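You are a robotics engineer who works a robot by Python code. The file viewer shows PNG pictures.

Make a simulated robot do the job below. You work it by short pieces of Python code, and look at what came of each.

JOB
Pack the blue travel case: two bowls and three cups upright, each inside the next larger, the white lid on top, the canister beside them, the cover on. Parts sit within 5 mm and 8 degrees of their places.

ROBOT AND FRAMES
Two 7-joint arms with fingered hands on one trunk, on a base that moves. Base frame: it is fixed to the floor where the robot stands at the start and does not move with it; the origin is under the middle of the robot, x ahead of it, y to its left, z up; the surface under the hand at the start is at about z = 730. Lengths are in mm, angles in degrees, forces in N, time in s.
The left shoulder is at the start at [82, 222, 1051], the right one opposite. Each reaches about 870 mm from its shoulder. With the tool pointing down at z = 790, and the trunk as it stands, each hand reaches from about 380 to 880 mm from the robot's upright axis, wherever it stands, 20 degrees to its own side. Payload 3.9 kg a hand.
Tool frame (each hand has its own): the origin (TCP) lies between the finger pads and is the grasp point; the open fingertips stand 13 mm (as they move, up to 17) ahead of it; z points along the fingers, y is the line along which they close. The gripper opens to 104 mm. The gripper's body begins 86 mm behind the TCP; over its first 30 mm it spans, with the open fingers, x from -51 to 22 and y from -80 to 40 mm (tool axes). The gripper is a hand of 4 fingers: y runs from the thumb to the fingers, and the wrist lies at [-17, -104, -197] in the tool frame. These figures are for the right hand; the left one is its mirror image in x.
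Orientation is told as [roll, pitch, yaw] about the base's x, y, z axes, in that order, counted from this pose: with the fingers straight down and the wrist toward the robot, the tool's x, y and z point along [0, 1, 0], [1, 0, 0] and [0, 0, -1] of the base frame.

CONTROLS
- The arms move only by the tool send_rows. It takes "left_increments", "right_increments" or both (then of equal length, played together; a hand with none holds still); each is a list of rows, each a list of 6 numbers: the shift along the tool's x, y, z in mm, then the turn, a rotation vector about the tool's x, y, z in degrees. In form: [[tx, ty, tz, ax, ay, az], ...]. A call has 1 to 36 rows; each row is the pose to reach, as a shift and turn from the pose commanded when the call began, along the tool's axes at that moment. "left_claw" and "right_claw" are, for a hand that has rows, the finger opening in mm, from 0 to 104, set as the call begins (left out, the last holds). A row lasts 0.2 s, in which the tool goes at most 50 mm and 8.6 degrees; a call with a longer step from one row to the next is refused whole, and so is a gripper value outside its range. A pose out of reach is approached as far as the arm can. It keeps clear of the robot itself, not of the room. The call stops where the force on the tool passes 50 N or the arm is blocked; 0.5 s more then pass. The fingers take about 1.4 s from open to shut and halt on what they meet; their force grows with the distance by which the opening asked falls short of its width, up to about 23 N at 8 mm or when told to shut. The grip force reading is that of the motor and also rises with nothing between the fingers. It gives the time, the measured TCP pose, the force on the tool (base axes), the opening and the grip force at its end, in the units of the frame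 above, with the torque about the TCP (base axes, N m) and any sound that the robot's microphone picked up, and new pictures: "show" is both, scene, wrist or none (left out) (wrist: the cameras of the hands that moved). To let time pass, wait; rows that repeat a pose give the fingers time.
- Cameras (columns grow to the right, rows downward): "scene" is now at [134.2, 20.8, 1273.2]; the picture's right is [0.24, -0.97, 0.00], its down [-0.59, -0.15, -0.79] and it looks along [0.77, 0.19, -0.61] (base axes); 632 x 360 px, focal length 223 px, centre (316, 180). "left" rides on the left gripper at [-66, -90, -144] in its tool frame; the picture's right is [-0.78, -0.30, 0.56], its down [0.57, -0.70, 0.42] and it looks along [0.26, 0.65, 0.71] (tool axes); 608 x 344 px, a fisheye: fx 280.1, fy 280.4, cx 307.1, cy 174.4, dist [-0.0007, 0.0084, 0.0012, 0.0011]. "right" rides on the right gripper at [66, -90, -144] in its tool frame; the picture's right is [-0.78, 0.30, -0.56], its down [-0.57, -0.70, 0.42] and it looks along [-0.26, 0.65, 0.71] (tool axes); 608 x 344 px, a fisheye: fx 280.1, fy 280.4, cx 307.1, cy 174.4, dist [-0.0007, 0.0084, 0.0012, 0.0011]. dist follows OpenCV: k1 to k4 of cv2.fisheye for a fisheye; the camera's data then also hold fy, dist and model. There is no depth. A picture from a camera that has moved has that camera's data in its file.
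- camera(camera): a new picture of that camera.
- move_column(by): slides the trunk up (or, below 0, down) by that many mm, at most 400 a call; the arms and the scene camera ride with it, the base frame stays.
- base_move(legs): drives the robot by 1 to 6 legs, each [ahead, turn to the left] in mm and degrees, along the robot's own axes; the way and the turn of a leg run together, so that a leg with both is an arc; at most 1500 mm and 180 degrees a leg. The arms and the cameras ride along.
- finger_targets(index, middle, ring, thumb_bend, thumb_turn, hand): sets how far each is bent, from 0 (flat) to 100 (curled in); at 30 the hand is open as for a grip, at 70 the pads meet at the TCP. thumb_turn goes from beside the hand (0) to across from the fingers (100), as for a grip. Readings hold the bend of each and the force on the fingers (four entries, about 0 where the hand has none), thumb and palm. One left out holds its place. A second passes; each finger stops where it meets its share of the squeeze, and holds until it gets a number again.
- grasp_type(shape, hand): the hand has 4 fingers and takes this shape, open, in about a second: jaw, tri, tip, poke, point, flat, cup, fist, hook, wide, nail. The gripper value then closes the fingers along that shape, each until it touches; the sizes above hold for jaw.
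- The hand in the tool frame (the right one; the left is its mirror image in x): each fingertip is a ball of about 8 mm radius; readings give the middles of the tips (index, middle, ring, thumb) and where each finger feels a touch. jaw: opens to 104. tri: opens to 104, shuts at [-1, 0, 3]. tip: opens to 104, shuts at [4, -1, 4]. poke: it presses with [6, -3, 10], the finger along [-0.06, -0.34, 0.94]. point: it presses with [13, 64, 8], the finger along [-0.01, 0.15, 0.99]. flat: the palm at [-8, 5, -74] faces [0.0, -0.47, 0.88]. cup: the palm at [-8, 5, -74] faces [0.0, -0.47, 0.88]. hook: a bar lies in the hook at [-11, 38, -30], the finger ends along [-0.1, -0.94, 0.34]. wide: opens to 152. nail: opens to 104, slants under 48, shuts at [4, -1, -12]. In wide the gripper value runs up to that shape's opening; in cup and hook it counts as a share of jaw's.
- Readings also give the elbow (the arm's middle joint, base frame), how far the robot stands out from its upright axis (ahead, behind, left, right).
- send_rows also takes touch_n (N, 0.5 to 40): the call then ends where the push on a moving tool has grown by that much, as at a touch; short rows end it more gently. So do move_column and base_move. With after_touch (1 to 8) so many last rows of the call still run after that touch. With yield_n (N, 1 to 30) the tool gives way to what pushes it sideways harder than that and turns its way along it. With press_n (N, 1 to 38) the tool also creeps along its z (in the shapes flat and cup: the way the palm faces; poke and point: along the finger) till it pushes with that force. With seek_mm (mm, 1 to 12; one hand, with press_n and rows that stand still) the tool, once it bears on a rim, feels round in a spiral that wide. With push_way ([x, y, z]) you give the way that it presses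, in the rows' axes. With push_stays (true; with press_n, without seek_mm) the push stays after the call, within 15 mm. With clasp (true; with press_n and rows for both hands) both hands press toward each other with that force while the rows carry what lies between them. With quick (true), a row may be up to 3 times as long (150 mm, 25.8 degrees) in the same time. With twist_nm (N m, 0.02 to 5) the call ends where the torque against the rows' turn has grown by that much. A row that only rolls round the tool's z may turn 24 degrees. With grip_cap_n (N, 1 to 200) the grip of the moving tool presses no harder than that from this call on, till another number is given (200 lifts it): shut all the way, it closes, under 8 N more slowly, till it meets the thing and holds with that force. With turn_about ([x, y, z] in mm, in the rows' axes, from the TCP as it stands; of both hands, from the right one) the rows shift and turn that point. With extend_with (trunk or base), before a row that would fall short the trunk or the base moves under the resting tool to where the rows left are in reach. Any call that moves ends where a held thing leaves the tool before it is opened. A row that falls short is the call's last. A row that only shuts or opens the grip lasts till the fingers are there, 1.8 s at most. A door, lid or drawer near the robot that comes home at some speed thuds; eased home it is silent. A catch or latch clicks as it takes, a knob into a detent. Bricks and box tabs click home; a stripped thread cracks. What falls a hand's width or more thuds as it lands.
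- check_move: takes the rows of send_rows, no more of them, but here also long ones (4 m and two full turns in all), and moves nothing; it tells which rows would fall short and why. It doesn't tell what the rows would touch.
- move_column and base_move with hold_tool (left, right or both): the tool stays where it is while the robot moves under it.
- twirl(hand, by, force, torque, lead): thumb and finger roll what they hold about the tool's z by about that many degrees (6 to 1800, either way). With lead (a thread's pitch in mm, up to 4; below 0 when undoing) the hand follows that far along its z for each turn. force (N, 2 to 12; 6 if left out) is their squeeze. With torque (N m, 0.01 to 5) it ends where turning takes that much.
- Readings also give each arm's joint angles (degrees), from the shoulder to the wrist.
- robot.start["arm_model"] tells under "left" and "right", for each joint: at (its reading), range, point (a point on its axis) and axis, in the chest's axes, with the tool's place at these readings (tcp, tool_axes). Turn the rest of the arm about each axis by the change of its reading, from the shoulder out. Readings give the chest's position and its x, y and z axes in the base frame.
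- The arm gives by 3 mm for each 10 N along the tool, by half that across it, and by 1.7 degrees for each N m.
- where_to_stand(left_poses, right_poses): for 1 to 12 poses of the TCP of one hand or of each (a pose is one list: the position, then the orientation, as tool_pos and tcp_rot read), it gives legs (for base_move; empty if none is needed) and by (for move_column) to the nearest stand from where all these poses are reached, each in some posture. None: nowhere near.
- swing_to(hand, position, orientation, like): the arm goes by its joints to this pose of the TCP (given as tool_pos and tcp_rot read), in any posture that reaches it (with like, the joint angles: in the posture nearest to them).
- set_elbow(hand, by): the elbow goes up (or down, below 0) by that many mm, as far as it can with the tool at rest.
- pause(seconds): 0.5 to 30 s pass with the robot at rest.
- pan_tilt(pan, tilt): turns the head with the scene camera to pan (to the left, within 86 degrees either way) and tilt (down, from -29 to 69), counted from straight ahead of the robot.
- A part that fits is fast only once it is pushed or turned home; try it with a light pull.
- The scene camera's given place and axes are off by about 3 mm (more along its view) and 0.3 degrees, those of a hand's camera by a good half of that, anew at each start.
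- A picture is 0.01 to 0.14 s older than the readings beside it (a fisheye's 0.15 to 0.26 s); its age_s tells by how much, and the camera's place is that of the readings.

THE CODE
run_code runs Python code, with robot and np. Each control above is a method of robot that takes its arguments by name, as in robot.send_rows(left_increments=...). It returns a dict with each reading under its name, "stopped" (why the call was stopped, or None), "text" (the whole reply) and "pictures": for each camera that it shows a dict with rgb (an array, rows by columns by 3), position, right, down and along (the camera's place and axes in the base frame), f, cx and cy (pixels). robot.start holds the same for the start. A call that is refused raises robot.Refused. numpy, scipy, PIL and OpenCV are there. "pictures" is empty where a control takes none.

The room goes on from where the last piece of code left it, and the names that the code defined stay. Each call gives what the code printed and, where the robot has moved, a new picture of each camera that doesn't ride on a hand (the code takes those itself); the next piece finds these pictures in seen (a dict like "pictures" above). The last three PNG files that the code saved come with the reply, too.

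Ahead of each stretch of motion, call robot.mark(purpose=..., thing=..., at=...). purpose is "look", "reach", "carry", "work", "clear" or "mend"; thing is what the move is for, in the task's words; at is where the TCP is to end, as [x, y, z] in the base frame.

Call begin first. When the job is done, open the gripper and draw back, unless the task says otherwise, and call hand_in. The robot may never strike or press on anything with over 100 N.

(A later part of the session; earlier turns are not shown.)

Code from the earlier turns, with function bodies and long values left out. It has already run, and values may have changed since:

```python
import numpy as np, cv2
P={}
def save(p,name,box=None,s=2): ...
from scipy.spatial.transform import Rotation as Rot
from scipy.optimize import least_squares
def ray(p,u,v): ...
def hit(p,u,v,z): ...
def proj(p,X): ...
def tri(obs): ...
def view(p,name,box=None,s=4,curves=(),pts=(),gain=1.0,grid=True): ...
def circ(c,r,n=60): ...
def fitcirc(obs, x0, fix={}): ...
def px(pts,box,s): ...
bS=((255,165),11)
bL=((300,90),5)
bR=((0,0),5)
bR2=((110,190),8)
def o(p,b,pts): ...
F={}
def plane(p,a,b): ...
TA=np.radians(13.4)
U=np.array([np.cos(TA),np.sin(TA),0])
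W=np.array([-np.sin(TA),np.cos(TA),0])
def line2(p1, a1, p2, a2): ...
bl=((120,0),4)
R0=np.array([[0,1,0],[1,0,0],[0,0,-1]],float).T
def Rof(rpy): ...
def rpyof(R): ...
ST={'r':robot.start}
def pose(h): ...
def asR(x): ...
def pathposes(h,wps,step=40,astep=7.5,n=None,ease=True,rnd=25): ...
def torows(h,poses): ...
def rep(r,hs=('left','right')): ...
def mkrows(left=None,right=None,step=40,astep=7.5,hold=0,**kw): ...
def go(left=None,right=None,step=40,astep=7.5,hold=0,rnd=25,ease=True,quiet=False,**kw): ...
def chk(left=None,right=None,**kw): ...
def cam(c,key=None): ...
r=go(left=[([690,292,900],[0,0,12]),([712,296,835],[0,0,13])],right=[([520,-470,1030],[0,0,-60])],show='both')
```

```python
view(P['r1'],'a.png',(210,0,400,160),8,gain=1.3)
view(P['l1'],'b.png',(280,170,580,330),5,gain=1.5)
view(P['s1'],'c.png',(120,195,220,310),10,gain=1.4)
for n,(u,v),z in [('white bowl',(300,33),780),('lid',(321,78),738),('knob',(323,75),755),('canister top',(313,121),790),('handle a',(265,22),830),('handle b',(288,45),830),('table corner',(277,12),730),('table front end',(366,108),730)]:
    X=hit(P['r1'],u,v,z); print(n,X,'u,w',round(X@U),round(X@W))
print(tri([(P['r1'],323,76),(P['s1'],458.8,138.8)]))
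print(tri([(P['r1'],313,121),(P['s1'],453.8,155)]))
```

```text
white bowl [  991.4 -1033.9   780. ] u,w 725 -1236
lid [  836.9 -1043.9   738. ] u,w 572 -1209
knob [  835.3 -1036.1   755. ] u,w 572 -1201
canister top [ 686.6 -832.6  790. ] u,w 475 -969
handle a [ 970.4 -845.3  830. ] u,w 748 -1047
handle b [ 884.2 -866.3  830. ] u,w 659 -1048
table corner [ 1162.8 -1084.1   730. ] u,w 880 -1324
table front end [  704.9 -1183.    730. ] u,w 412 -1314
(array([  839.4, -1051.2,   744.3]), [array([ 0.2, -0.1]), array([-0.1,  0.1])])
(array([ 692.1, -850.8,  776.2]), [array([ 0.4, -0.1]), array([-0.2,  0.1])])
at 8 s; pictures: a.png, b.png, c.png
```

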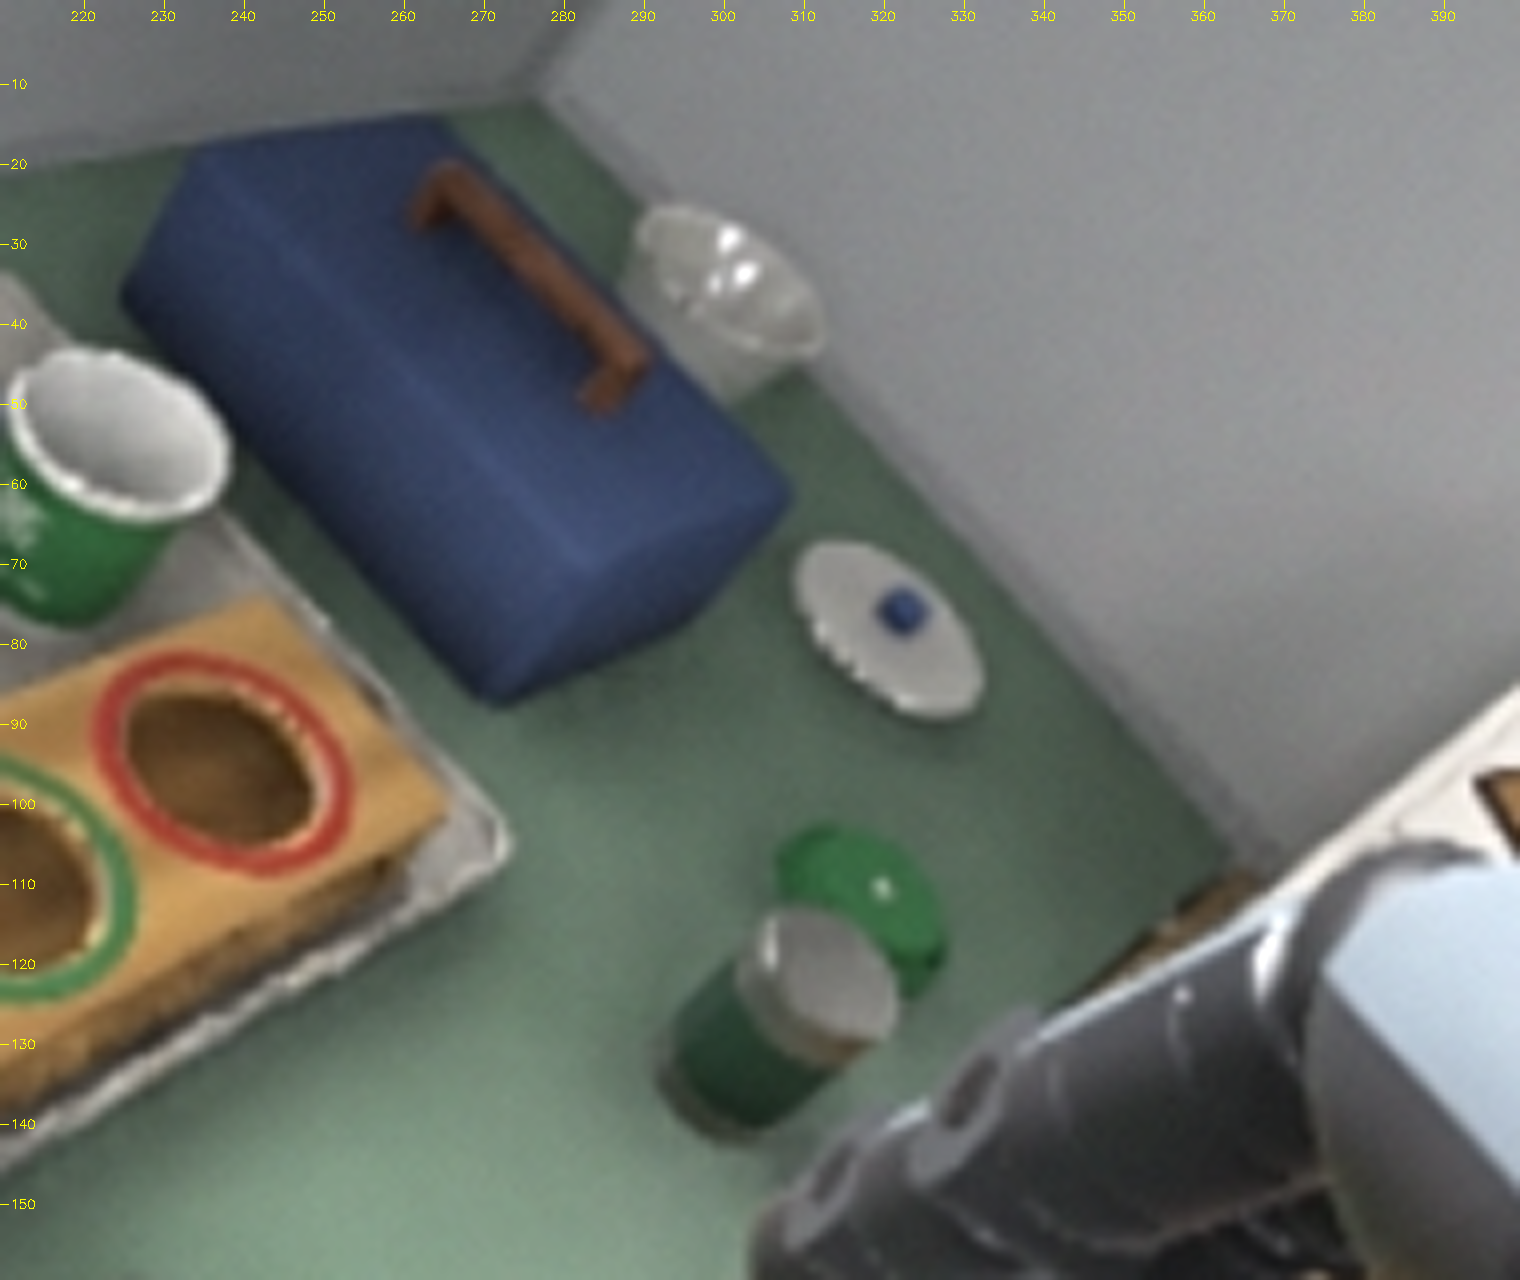

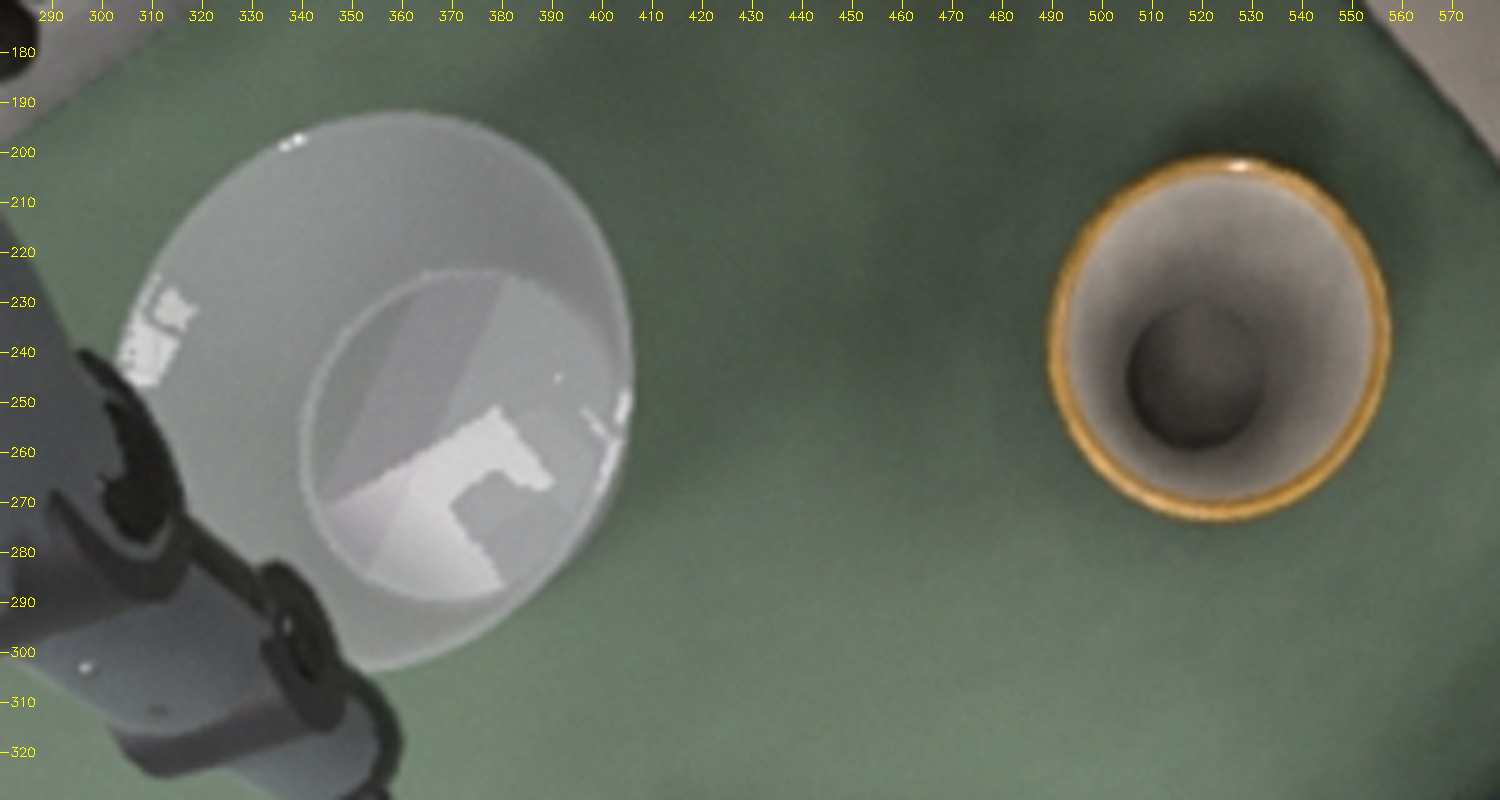

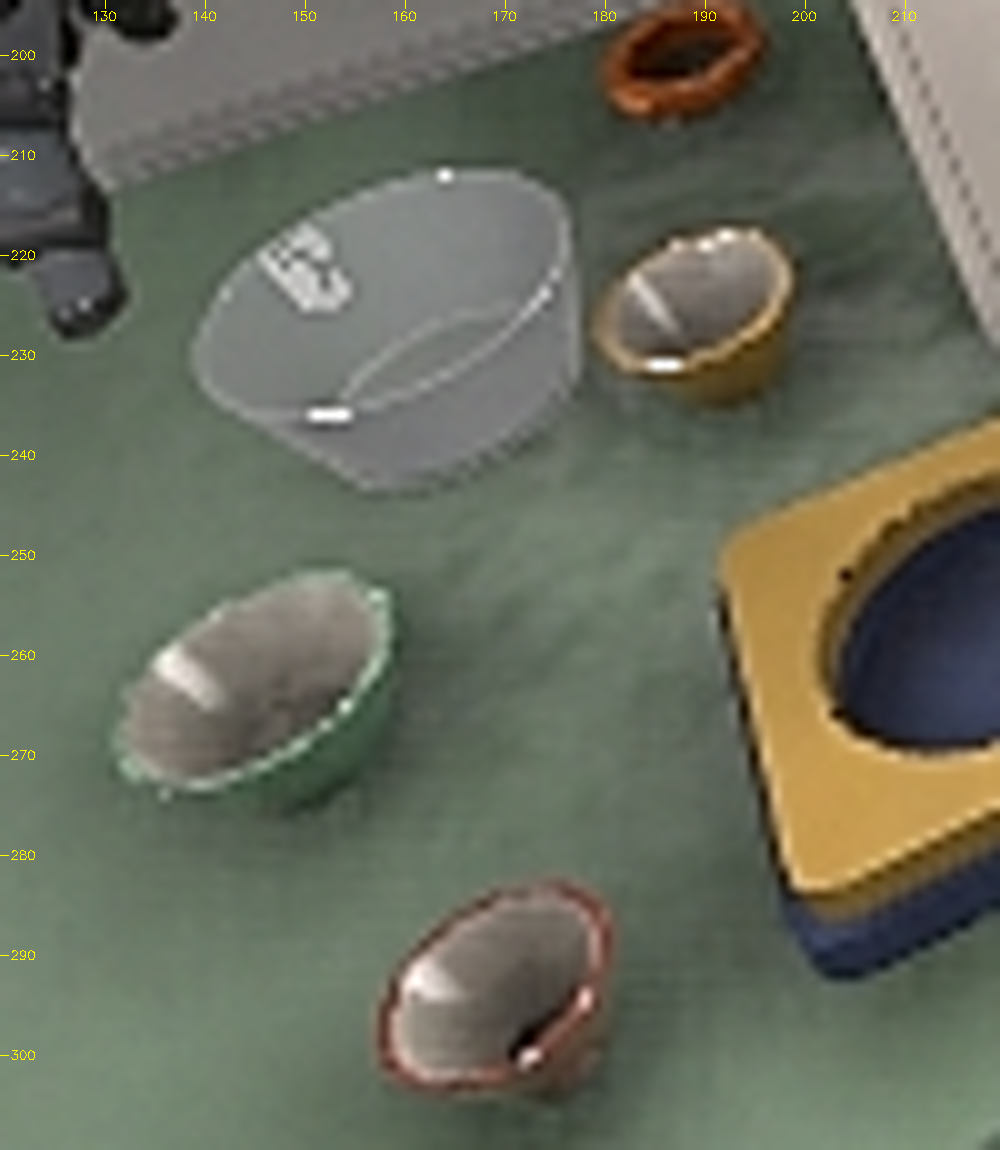

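```python
P['l2']=cam('left'); P['s2']=cam('scene')
cs=[circ(F[k][0][:3],abs(F[k][0][3])) for k in ['glass','yellow','green','red','well']]
view(P['l2'],'a.png',None,2.5,curves=cs,gain=1.3)
view(P['s2'],'b.png',(100,180,290,310),8,curves=cs,gain=1.3)
print(P['l1']['age_s'],P['l2']['age_s'],P['s2']['age_s'])
```

```text
0.186 0.166 0.043
at 8 s; pictures: a.png, b.png
```

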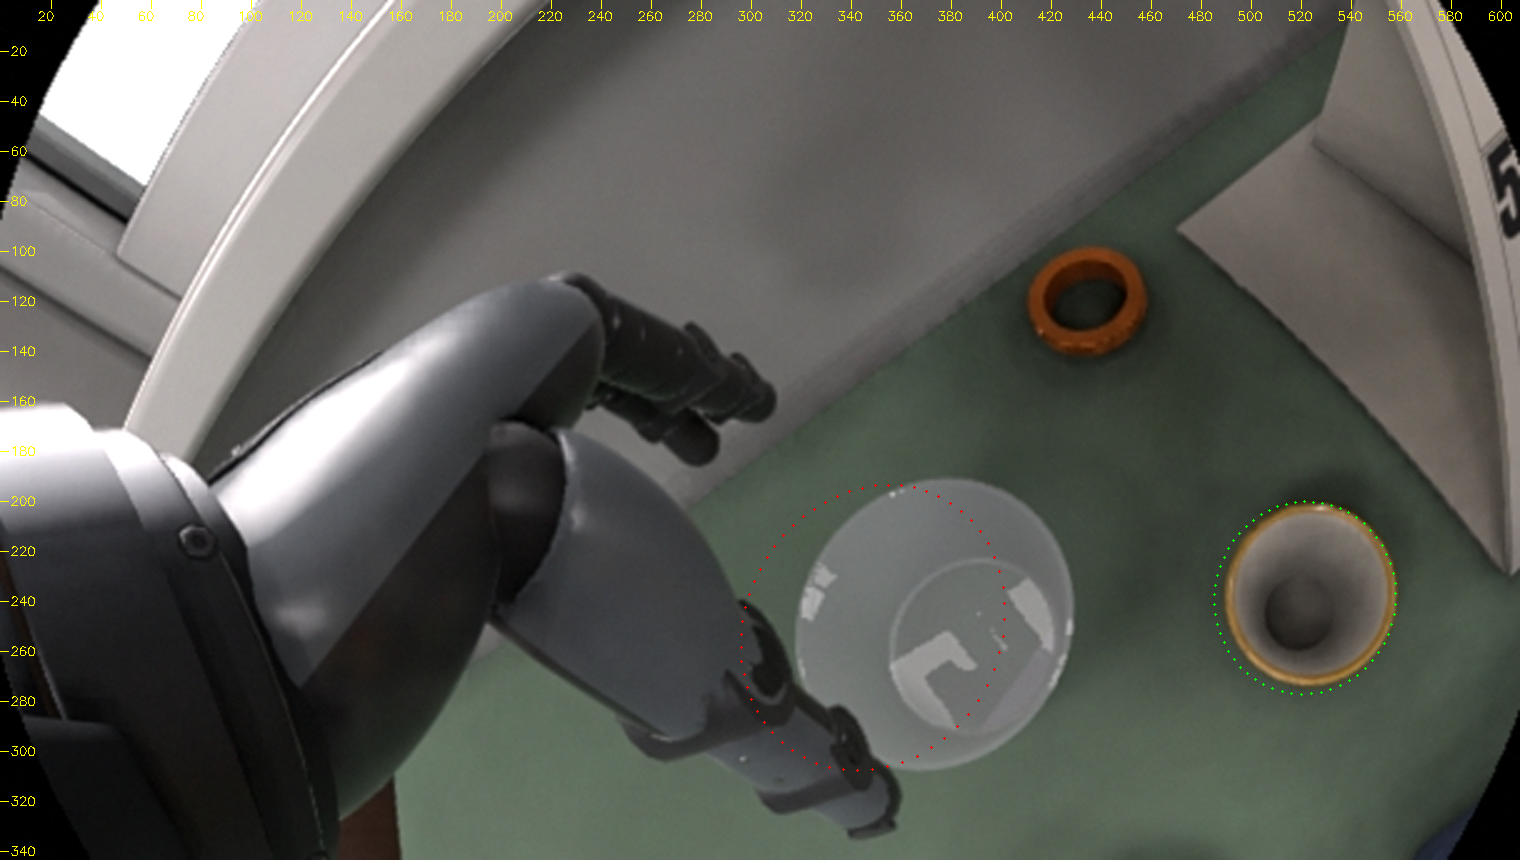

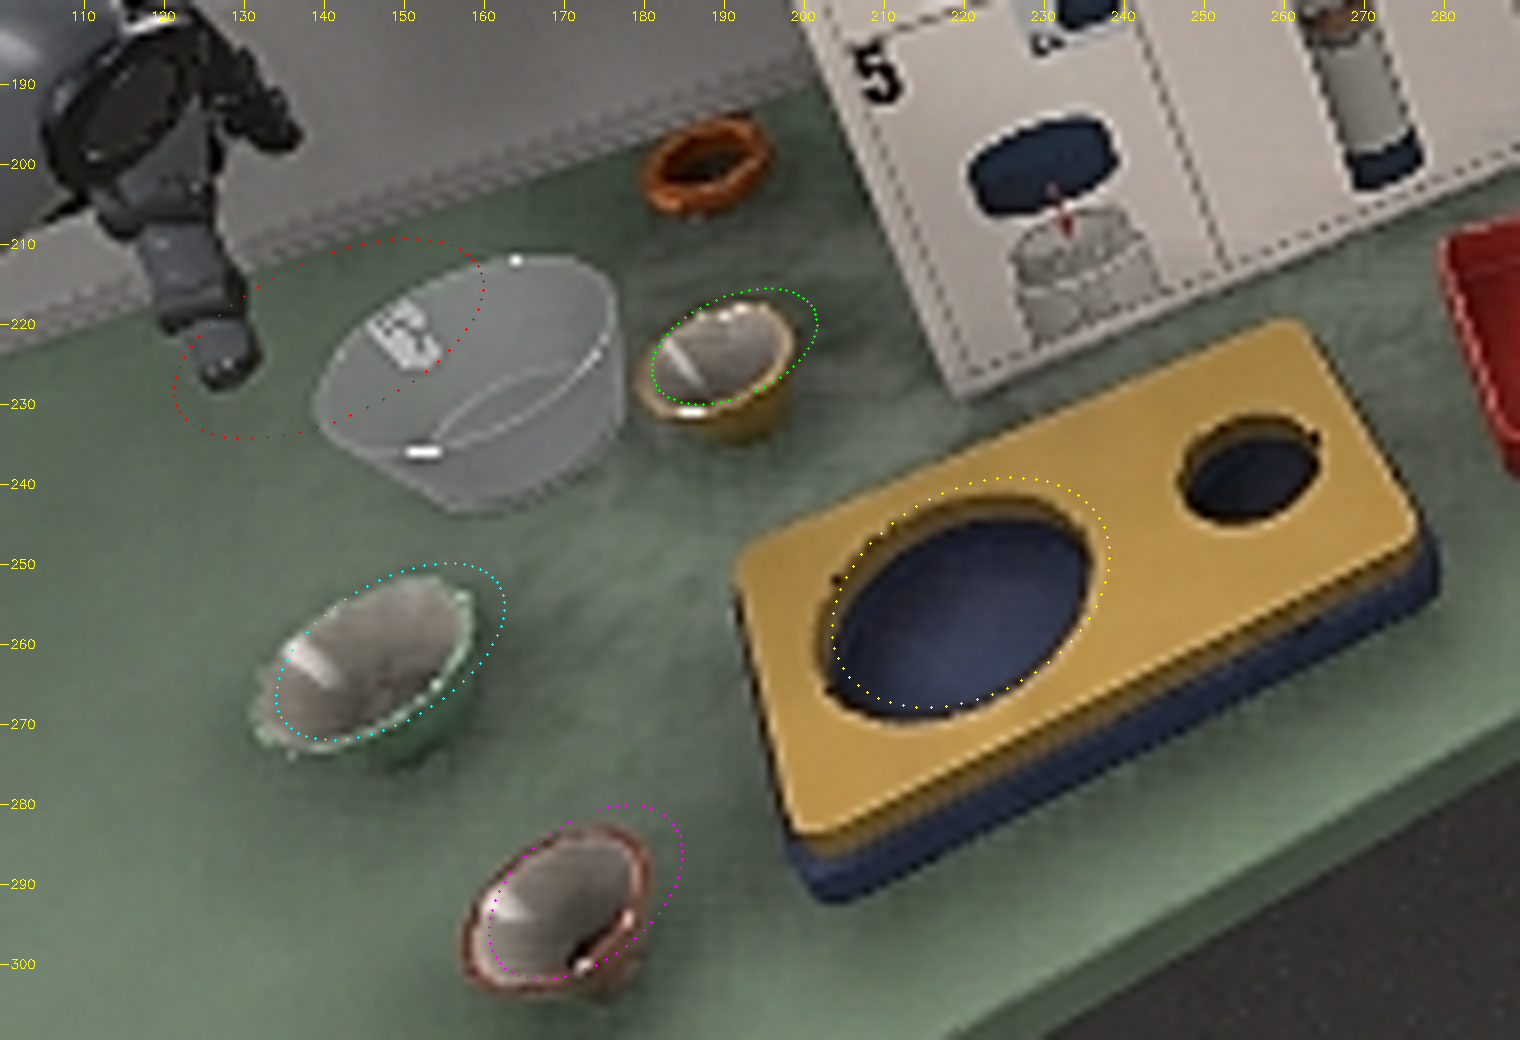

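```python
r=robot.pause(seconds=0.6); ST['r']=r; rep(r,['left'])
P['l2']=cam('left'); P['s2']=cam('scene')
view(P['l2'],'a.png',(290,170,590,340),5,gain=1.5)
view(P['s2'],'b.png',(120,195,220,310),10,gain=1.4)
```

```text
t 9.0 stopped: None
  left [712.5, 294.4, 833.9] [-0.1, -0.1, 12.8] F [-0.1, 0.6, -0.4] w 103.6 ff [0.0, 0.0, 0.0, 0.1, 0.0, 0.1] 
    tips [[-12.0, 58.9, 2.9], [11.5, 59.7, 4.3], [29.6, -7.4, -54.5], [0.2, -60.3, 1.1]] J [46.8, 50.1, -35.3, 87.3, 39.3, -75.7, 47.1] elb [287.2, 403.9, 947.1]
   ['left_mean force: [0.05, -0.21, -0.02]', 'right_mean force: [0.19, 0.16, 0.15]']
at 9 s; pictures: scene, a.png, b.png
```

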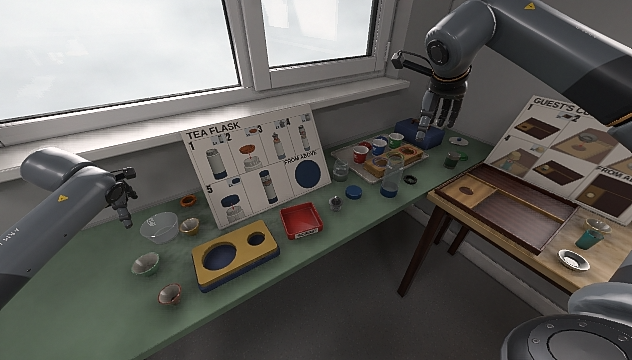

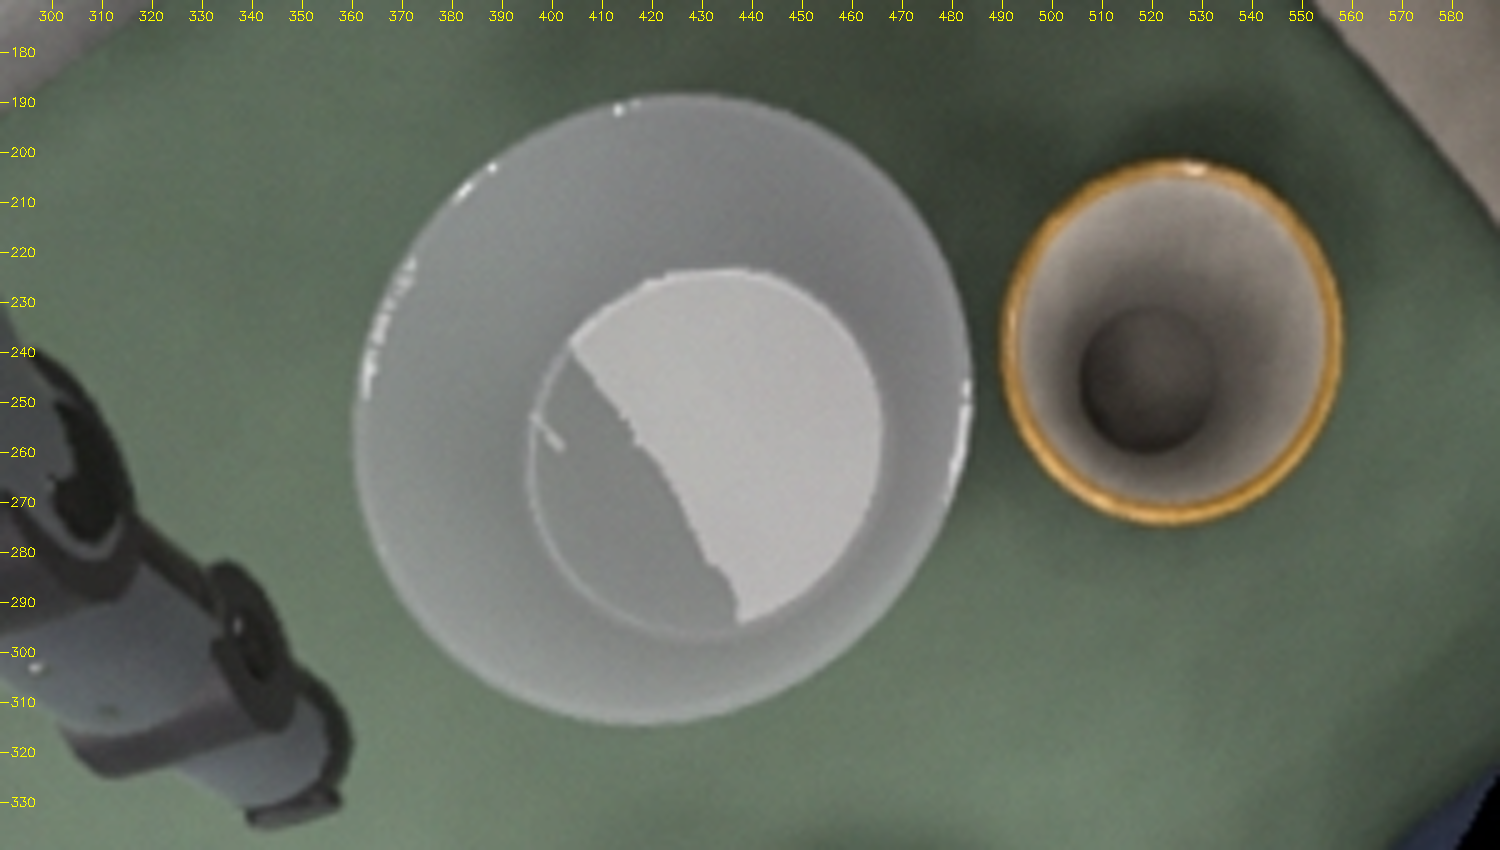

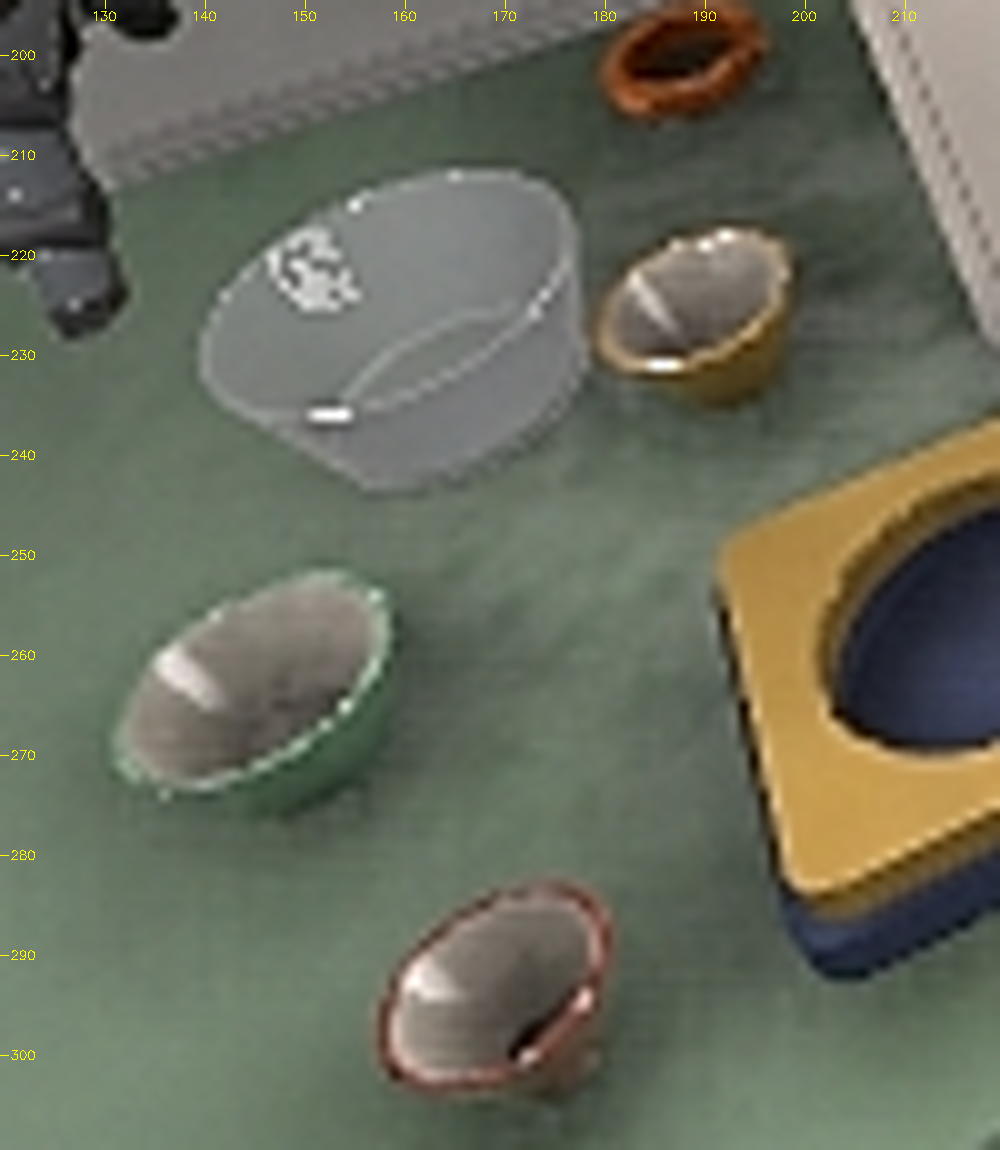

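```python
CAMOF={'scene':'S','L':'S','R':'S','R2':'S','s1':'S','s2':'S','left':'L','l1':'L','l2':'L','right':'R','r1':'R'}
CAL={'S':np.zeros(6),'L':np.zeros(6),'R':np.zeros(6)}
def corr(p,c):
    A=np.c_[p['right'],p['down'],p['along']]
    u_,_,vt=np.linalg.svd(A); A=u_@vt
    B=A@Rot.from_rotvec(np.radians(c[3:])).as_matrix()
    q=dict(p); q['position']=p['position']+A@c[:3]; q['right'],q['down'],q['along']=B.T
    return q
def C(k): return corr(P[k],CAL[CAMOF[k]])
def cres(p,y,uv):
    # distance of rays to the circle, in px
    c=proj(p,circ(y[:3],y[3],240)); uv=np.asarray(uv,float)
    d=np.linalg.norm(c[None]-uv[:,None],axis=2); i=d.argmin(1)
    t=c[(i+1)%240]-c[i-1]; t/=np.linalg.norm(t,axis=1)[:,None]
    e=uv-c[i]; return e[:,0]*t[:,1]-e[:,1]*t[:,0]
OBS={}
def add(name,key,b,pts): OBS.setdefault(name,[]).append((key,px(pts,*b)))
add('glass0','scene',bS,[(122,215),(170,150),(290,117),(380,140),(418,195),(380,255),(250,293),(160,272)])
add('glass0','left',bL,[(80,520),(110,435),(170,378),(235,363),(300,385),(332,450),(318,540),(260,605),(180,632),(110,600)])
add('glass0','right',bR,[(350,60),(325,108),(250,145),(180,159),(125,150),(320,12)])
add('glass0','R2',bR2,[(72,325),(120,245),(220,192),(320,173),(380,205),(360,275),(250,343),(130,375)])
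add('green','scene',bS,[(113,565),(150,503),(230,479),(305,500),(333,550),(300,610),(215,637),(140,618)])
add('green','left',bL,[(409,800),(440,728),(520,688),(590,715),(616,785),(585,860),(505,904),(435,872)])
add('green','R2',bR2,[(170,635),(220,555),(340,495),(396,545),(340,628),(230,680)])
add('yellow','scene',bS,[(541,385),(570,338),(635,320),(700,340),(720,380),(690,428),(620,445),(560,425)])
add('yellow','left',bL,[(528,375),(555,310),(620,282),(680,305),(698,355),(672,418),(605,447),(548,425)])
add('yellow','right',bR,[(254,365),(285,308),(360,286),(410,305),(420,345),(385,397),(315,420),(268,402)])
add('yellow','R2',bR2,[(555,300),(590,245),(670,221),(717,265),(680,315),(605,340)])
add('red','scene',bS,[(218,920),(250,855),(325,830),(395,850),(419,905),(390,970),(310,1000),(245,978)])
add('red','left',bL,[(826,990),(850,922),(920,891),(985,915),(1006,975),(980,1048),(910,1080),(848,1053)])
add('red','R2',bR2,[(381,870),(420,790),(520,744),(572,790),(535,870),(440,916)])
add('well','scene',bS,[(634,780),(680,695),(790,660),(910,695),(970,795),(930,885),(815,927),(690,885)])
add('well','left',bL,[(951,545),(990,440),(1100,398),(1205,440),(1249,555),(1205,660),(1100,701),(995,658)])
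add('well','right',bR,[(6,860),(55,740),(180,669),(275,715),(305,810),(250,935),(130,988),(35,945)])
add('well','R2',bR2,[(732,570),(780,465),(910,413),(995,440),(1016,490),(960,590),(830,645),(755,620)])
add('well2','scene',bS,[(1090,785),(1115,735),(1170,717),(1250,740),(1288,810),(1265,855),(1205,872),(1125,845)])
add('well2','left',bL,[(1210,275),(1230,228),(1280,211),(1340,240),(1362,300),(1340,348),(1295,362),(1232,332)])
add('well2','right',bR,[(367,1000),(395,925),(465,895),(530,920),(556,995),(530,1062),(460,1090),(393,1065)])
add('well2','R2',bR2,[(1095,400),(1120,352),(1185,330),(1241,375),(1215,425),(1150,446)])
b2=((290,170),5); b3=((120,195),10)
add('yellow','l2',b2,[(1001,345),(1045,215),(1175,157),(1295,210),(1343,340),(1295,470),(1170,525),(1048,470)])
add('glass','l2',b2,[(353,430),(400,265),(520,143),(690,93),(860,155),(950,275),(973,400),(925,555),(800,680),(640,724),(480,680),(385,565)])
add('glass','s2',b3,[(198,350),(250,268),(355,200),(470,170),(550,190),(577,245),(535,315),(440,382),(330,415),(240,412)])
add('glassin','l2',b2,[(528,470),(572,342),(650,285),(735,268),(840,315),(882,425),(835,555),(700,636),(580,590)])
add('glassin','s2',b3,[(342,400),(390,350),(470,315)])
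X0={'glass0':[711,297,783,47],'green':[576,260,764,31],'yellow':[673,166,767,28],'red':[471,192,764,24],'well':[538,87,764,43],'well2':[558,-9,765,24],'glass':[690,245,783,47],'glassin':[690,245,735,32]}
def bundle(names=None,extra=None,show=True):
    names=names or list(OBS)
    def unpack(x): return {'S':x[:6],'L':x[6:12],'R':x[12:18]},{n:x[18+4*i:22+4*i] for i,n in enumerate(names)}
    def res(x):
        cal,ob=unpack(x); out=[cal['S']/[3,3,5,.3,.3,.3],cal['L']/[1.7,1.7,2.5,.17,.17,.17],cal['R']/[1.7,1.7,2.5,.17,.17,.17]]
        cc={}
        for n in names:
            for k,uv in OBS[n]:
                if k not in cc: cc[k]=corr(P[k],cal[CAMOF[k]])
                out.append(cres(cc[k],ob[n],uv)/0.5*min(1,np.sqrt(8/len(uv))))
        if extra: out.append(np.array(extra(ob),float))
        return np.concatenate(out)
    x=np.concatenate([CAL['S'],CAL['L'],CAL['R']]+[X0[n] for n in names]).astype(float)
    s=least_squares(res,x,x_scale=1.0,jac='3-point',diff_step=None,loss='soft_l1')
    cal,ob=unpack(s.x)
    for k in cal: CAL[k]=cal[k].copy()
    for n in names: X0[n]=ob[n].copy()
    if show:
        for k in cal: print(k,np.round(cal[k],2).tolist())
        for n in names: print(n,ob[n],[(k,round(float(np.sqrt(np.mean(cres(C(k),ob[n],uv)**2))),2)) for k,uv in OBS[n]])
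ex=lambda ob:[(ob['glass0'][2]-ob['glass'][2])/.3,(ob['glass0'][3]-ob['glass'][3])/.3,(ob['well'][2]-ob['well2'][2])/.3,(ob['glassin'][0]-ob['glass'][0])/.3,(ob['glassin'][1]-ob['glass'][1])/.3]
bundle(extra=ex)
```

```text
S [2.1, -0.18, 7.98, 0.19, 0.16, 0.17]
L [-1.53, -0.07, 0.74, -0.02, 0.18, 0.09]
R [0.63, 1.14, 0.31, -0.19, -0.02, -0.08]
glass0 [713.8 295.6 780.3  46.9] [('scene', 0.15), ('left', 0.3), ('right', 0.35), ('R2', 0.32)]
green [578.5 258.9 763.5  30.6] [('scene', 0.16), ('left', 0.33), ('R2', 0.38)]
yellow [673.2 164.8 766.   27.2] [('scene', 0.21), ('left', 0.49), ('right', 0.43), ('R2', 0.32), ('l2', 0.49)]
red [472.8 191.  764.9  23.9] [('scene', 0.23), ('left', 0.25), ('R2', 0.15)]
well [537.7  85.1 764.8  42.7] [('scene', 0.19), ('left', 0.33), ('right', 0.74), ('R2', 0.22)]
well2 [558.4 -10.6 765.   24.5] [('scene', 0.14), ('left', 0.28), ('right', 0.31), ('R2', 0.11)]
glass [692.2 241.  780.3  46.9] [('l2', 0.26), ('s2', 0.23)]
glassin [692.2 241.  735.   32.1] [('l2', 0.68), ('s2', 0.15)]
at 9 s; pictures: none, as the robot has not moved
```

```python
robot.mark(purpose="reach",thing="glass bowl",at=[692,241,776])
r=go(left=[([692.2,241,815],[0,0,13]),([692.2,241,798],[0,0,13])],step=25,rnd=12)
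P['l3']=cam('left'); CAMOF['l3']='L'
view(C('l3'),'a.png',(220,100,590,344),4,curves=[circ(X0[k][:3],X0[k][3]) for k in ['glass','yellow']],gain=1.5)
```

```text
t 10.4 stopped: None
  left [691.7, 242.0, 798.2] [-0.1, -0.2, 13.2] F [0.1, 0.2, 0.3] w 103.6 ff [0.0, 0.0, 0.0, 0.0, 0.1, 0.0] 
    tips [[-12.0, 58.9, 2.9], [11.5, 59.7, 4.3], [29.6, -7.4, -54.5], [0.2, -60.3, 1.1]] J [43.8, 46.9, -39.7, 92.7, 33.1, -76.6, 55.6] elb [279.0, 395.6, 928.0]
   ["left joints allow a turn about the tool's z of: [100.0, -100.0]"]
at 10 s; pictures: scene, a.png
```

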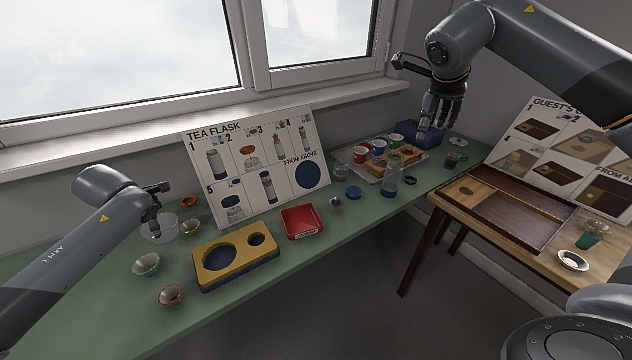

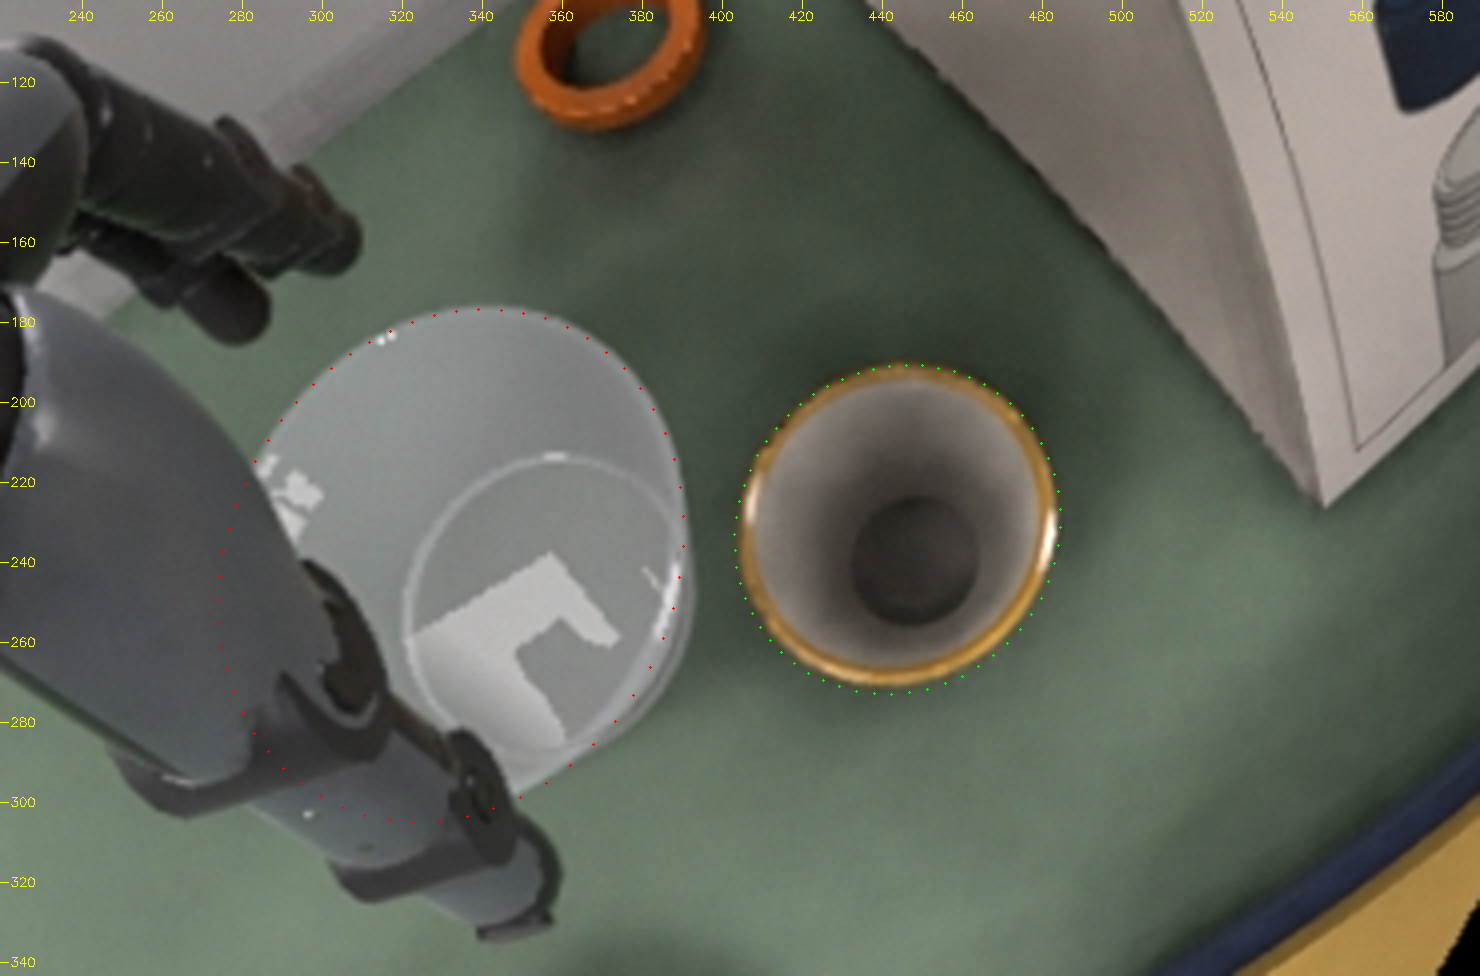

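```python
r=go(left=[([692.6,241,775.5],[0,0,13])],step=12,touch_n=4)
def grip(h,w,cap=None,n=1,**kw):
    a={h+'_increments':[[0,0,0,0,0,0]]*n,h+'_claw':w}
    if cap: a['grip_cap_n']=cap
    r=robot.send_rows(**a,**kw); ST['r']=r; rep(r,[h]); print('   grip',r[h+'_finger_force'],'bend',r[h+'_bend']); return r
r=grip('left',70,8)
P['l4']=cam('left'); CAMOF['l4']='L'
view(C('l4'),'a.png',(200,100,570,344),4,curves=[circ(X0[k][:3],X0[k][3]) for k in ['glass','yellow']],gain=1.5)
```

```text
t 11.8 stopped: None
  left [691.8, 241.5, 776.4] [0.2, 0.5, 13.2] F [-0.4, 0.5, -0.1] w 103.6 ff [0.0, 0.0, 0.0, 0.0, 0.0, 0.0] 
    tips [[-12.0, 58.9, 2.9], [11.5, 59.7, 4.3], [29.6, -7.4, -54.5], [0.2, -60.3, 1.1]] J [42.7, 45.7, -40.8, 90.8, 31.7, -74.7, 55.8] elb [279.3, 392.0, 919.6]
   ["left joints allow a turn about the tool's z of: [100.0, -90.0]"]
t 13.1 stopped: None
  left [691.7, 241.6, 776.9] [0.2, 0.5, 13.2] F [0.0, -0.5, 0.9] w 89.2 ff [5.2, 1.9, 0.0, 0.0, 7.2, 0.0] 
    tips [[-12.6, 52.6, 4.1], [11.3, 51.7, 4.4], [30.1, -6.8, -58.8], [0.2, -53.3, 2.9]] J [42.8, 45.7, -40.8, 90.8, 31.8, -74.7, 55.8] elb [279.3, 392.0, 919.6]
   ['left_mean force: [-0.23, 0.03, 0.29]', 'left_touch: [[-11.1, 46.5, -2.7], [10.3, 44.8, 2.2], -, [-1.1, -46.1, -1.2]]', 'right_mean force: [0.04, 0.0, -0.28]', "left joints allow a turn about the tool's z of: [100.0, -90.0]"]
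   grip 8.5 bend [36.0, 37.0, 99.0, 35.0, 98.0]
at 13 s; pictures: scene, a.png
```

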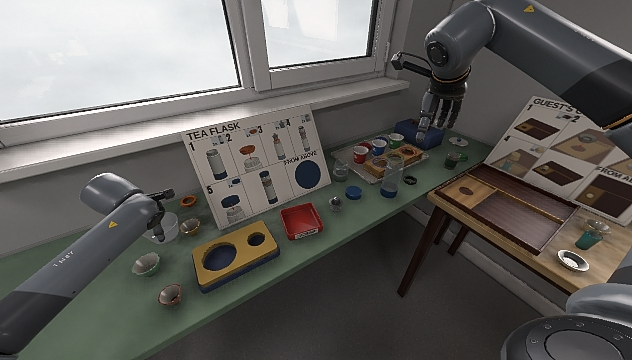

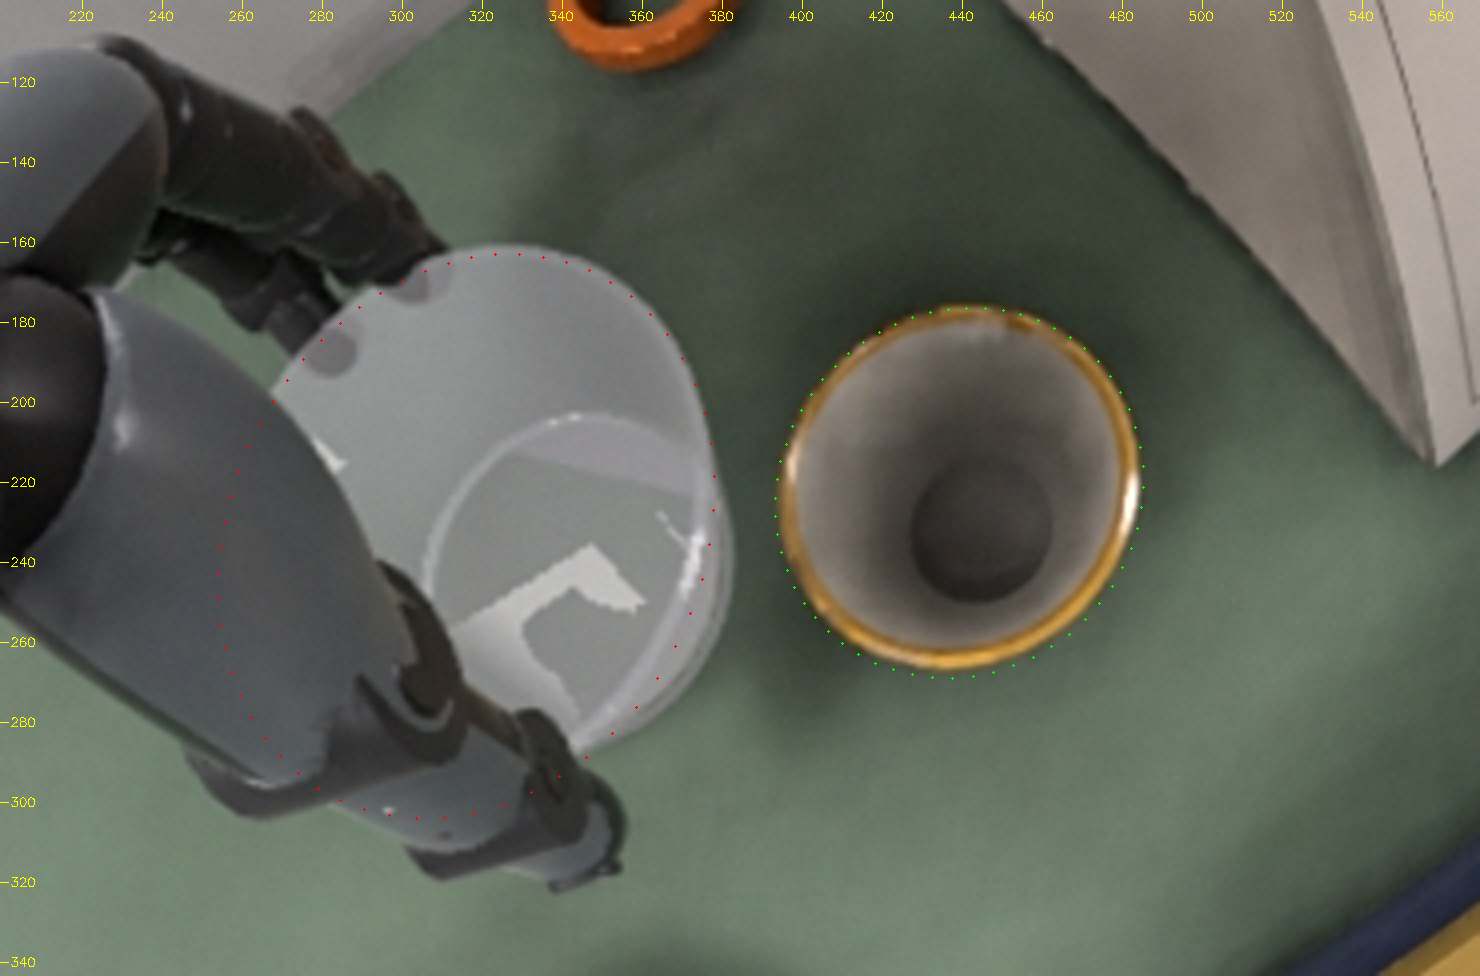

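```python
robot.mark(purpose="carry",thing="glass bowl",at=[538,85,779])
r=go(left=[([692,243,845],[0,0,13]),([560,108,848],[0,0,13]),([538,85.3,835],[0,0,13]),([538,85.3,820],[0,0,13])],step=30,rnd=20)
P['l5']=cam('left'); CAMOF['l5']='L'
view(C('l5'),'a.png',(200,80,608,344),3.7,curves=[circ(X0[k][:3],X0[k][3]) for k in ['well','well2']]+[circ(pose('left')[0]+[0,0,3.4],46.9)],gain=1.5)
```

```text
t 15.9 stopped: None
  left [537.0, 83.7, 818.5] [-0.1, -0.1, 12.9] F [-0.2, -0.1, -1.0] w 89.3 ff [5.1, 2.0, 0.0, 0.0, 6.9, 0.0] 
    tips [[-12.6, 52.6, 4.1], [11.3, 51.7, 4.4], [30.0, -4.8, -63.2], [0.2, -53.3, 2.9]] J [40.9, 40.2, -49.3, 123.3, 22.8, -102.2, 78.1] elb [276.9, 366.5, 894.7]
   ['left_touch: [[-10.8, 45.9, -3.0], [9.5, 45.1, 2.3], -, [-1.3, -45.6, -0.7]]', "left joints allow a turn about the tool's z of: [250.0, -20.0]"]
at 16 s; pictures: scene, a.png
```

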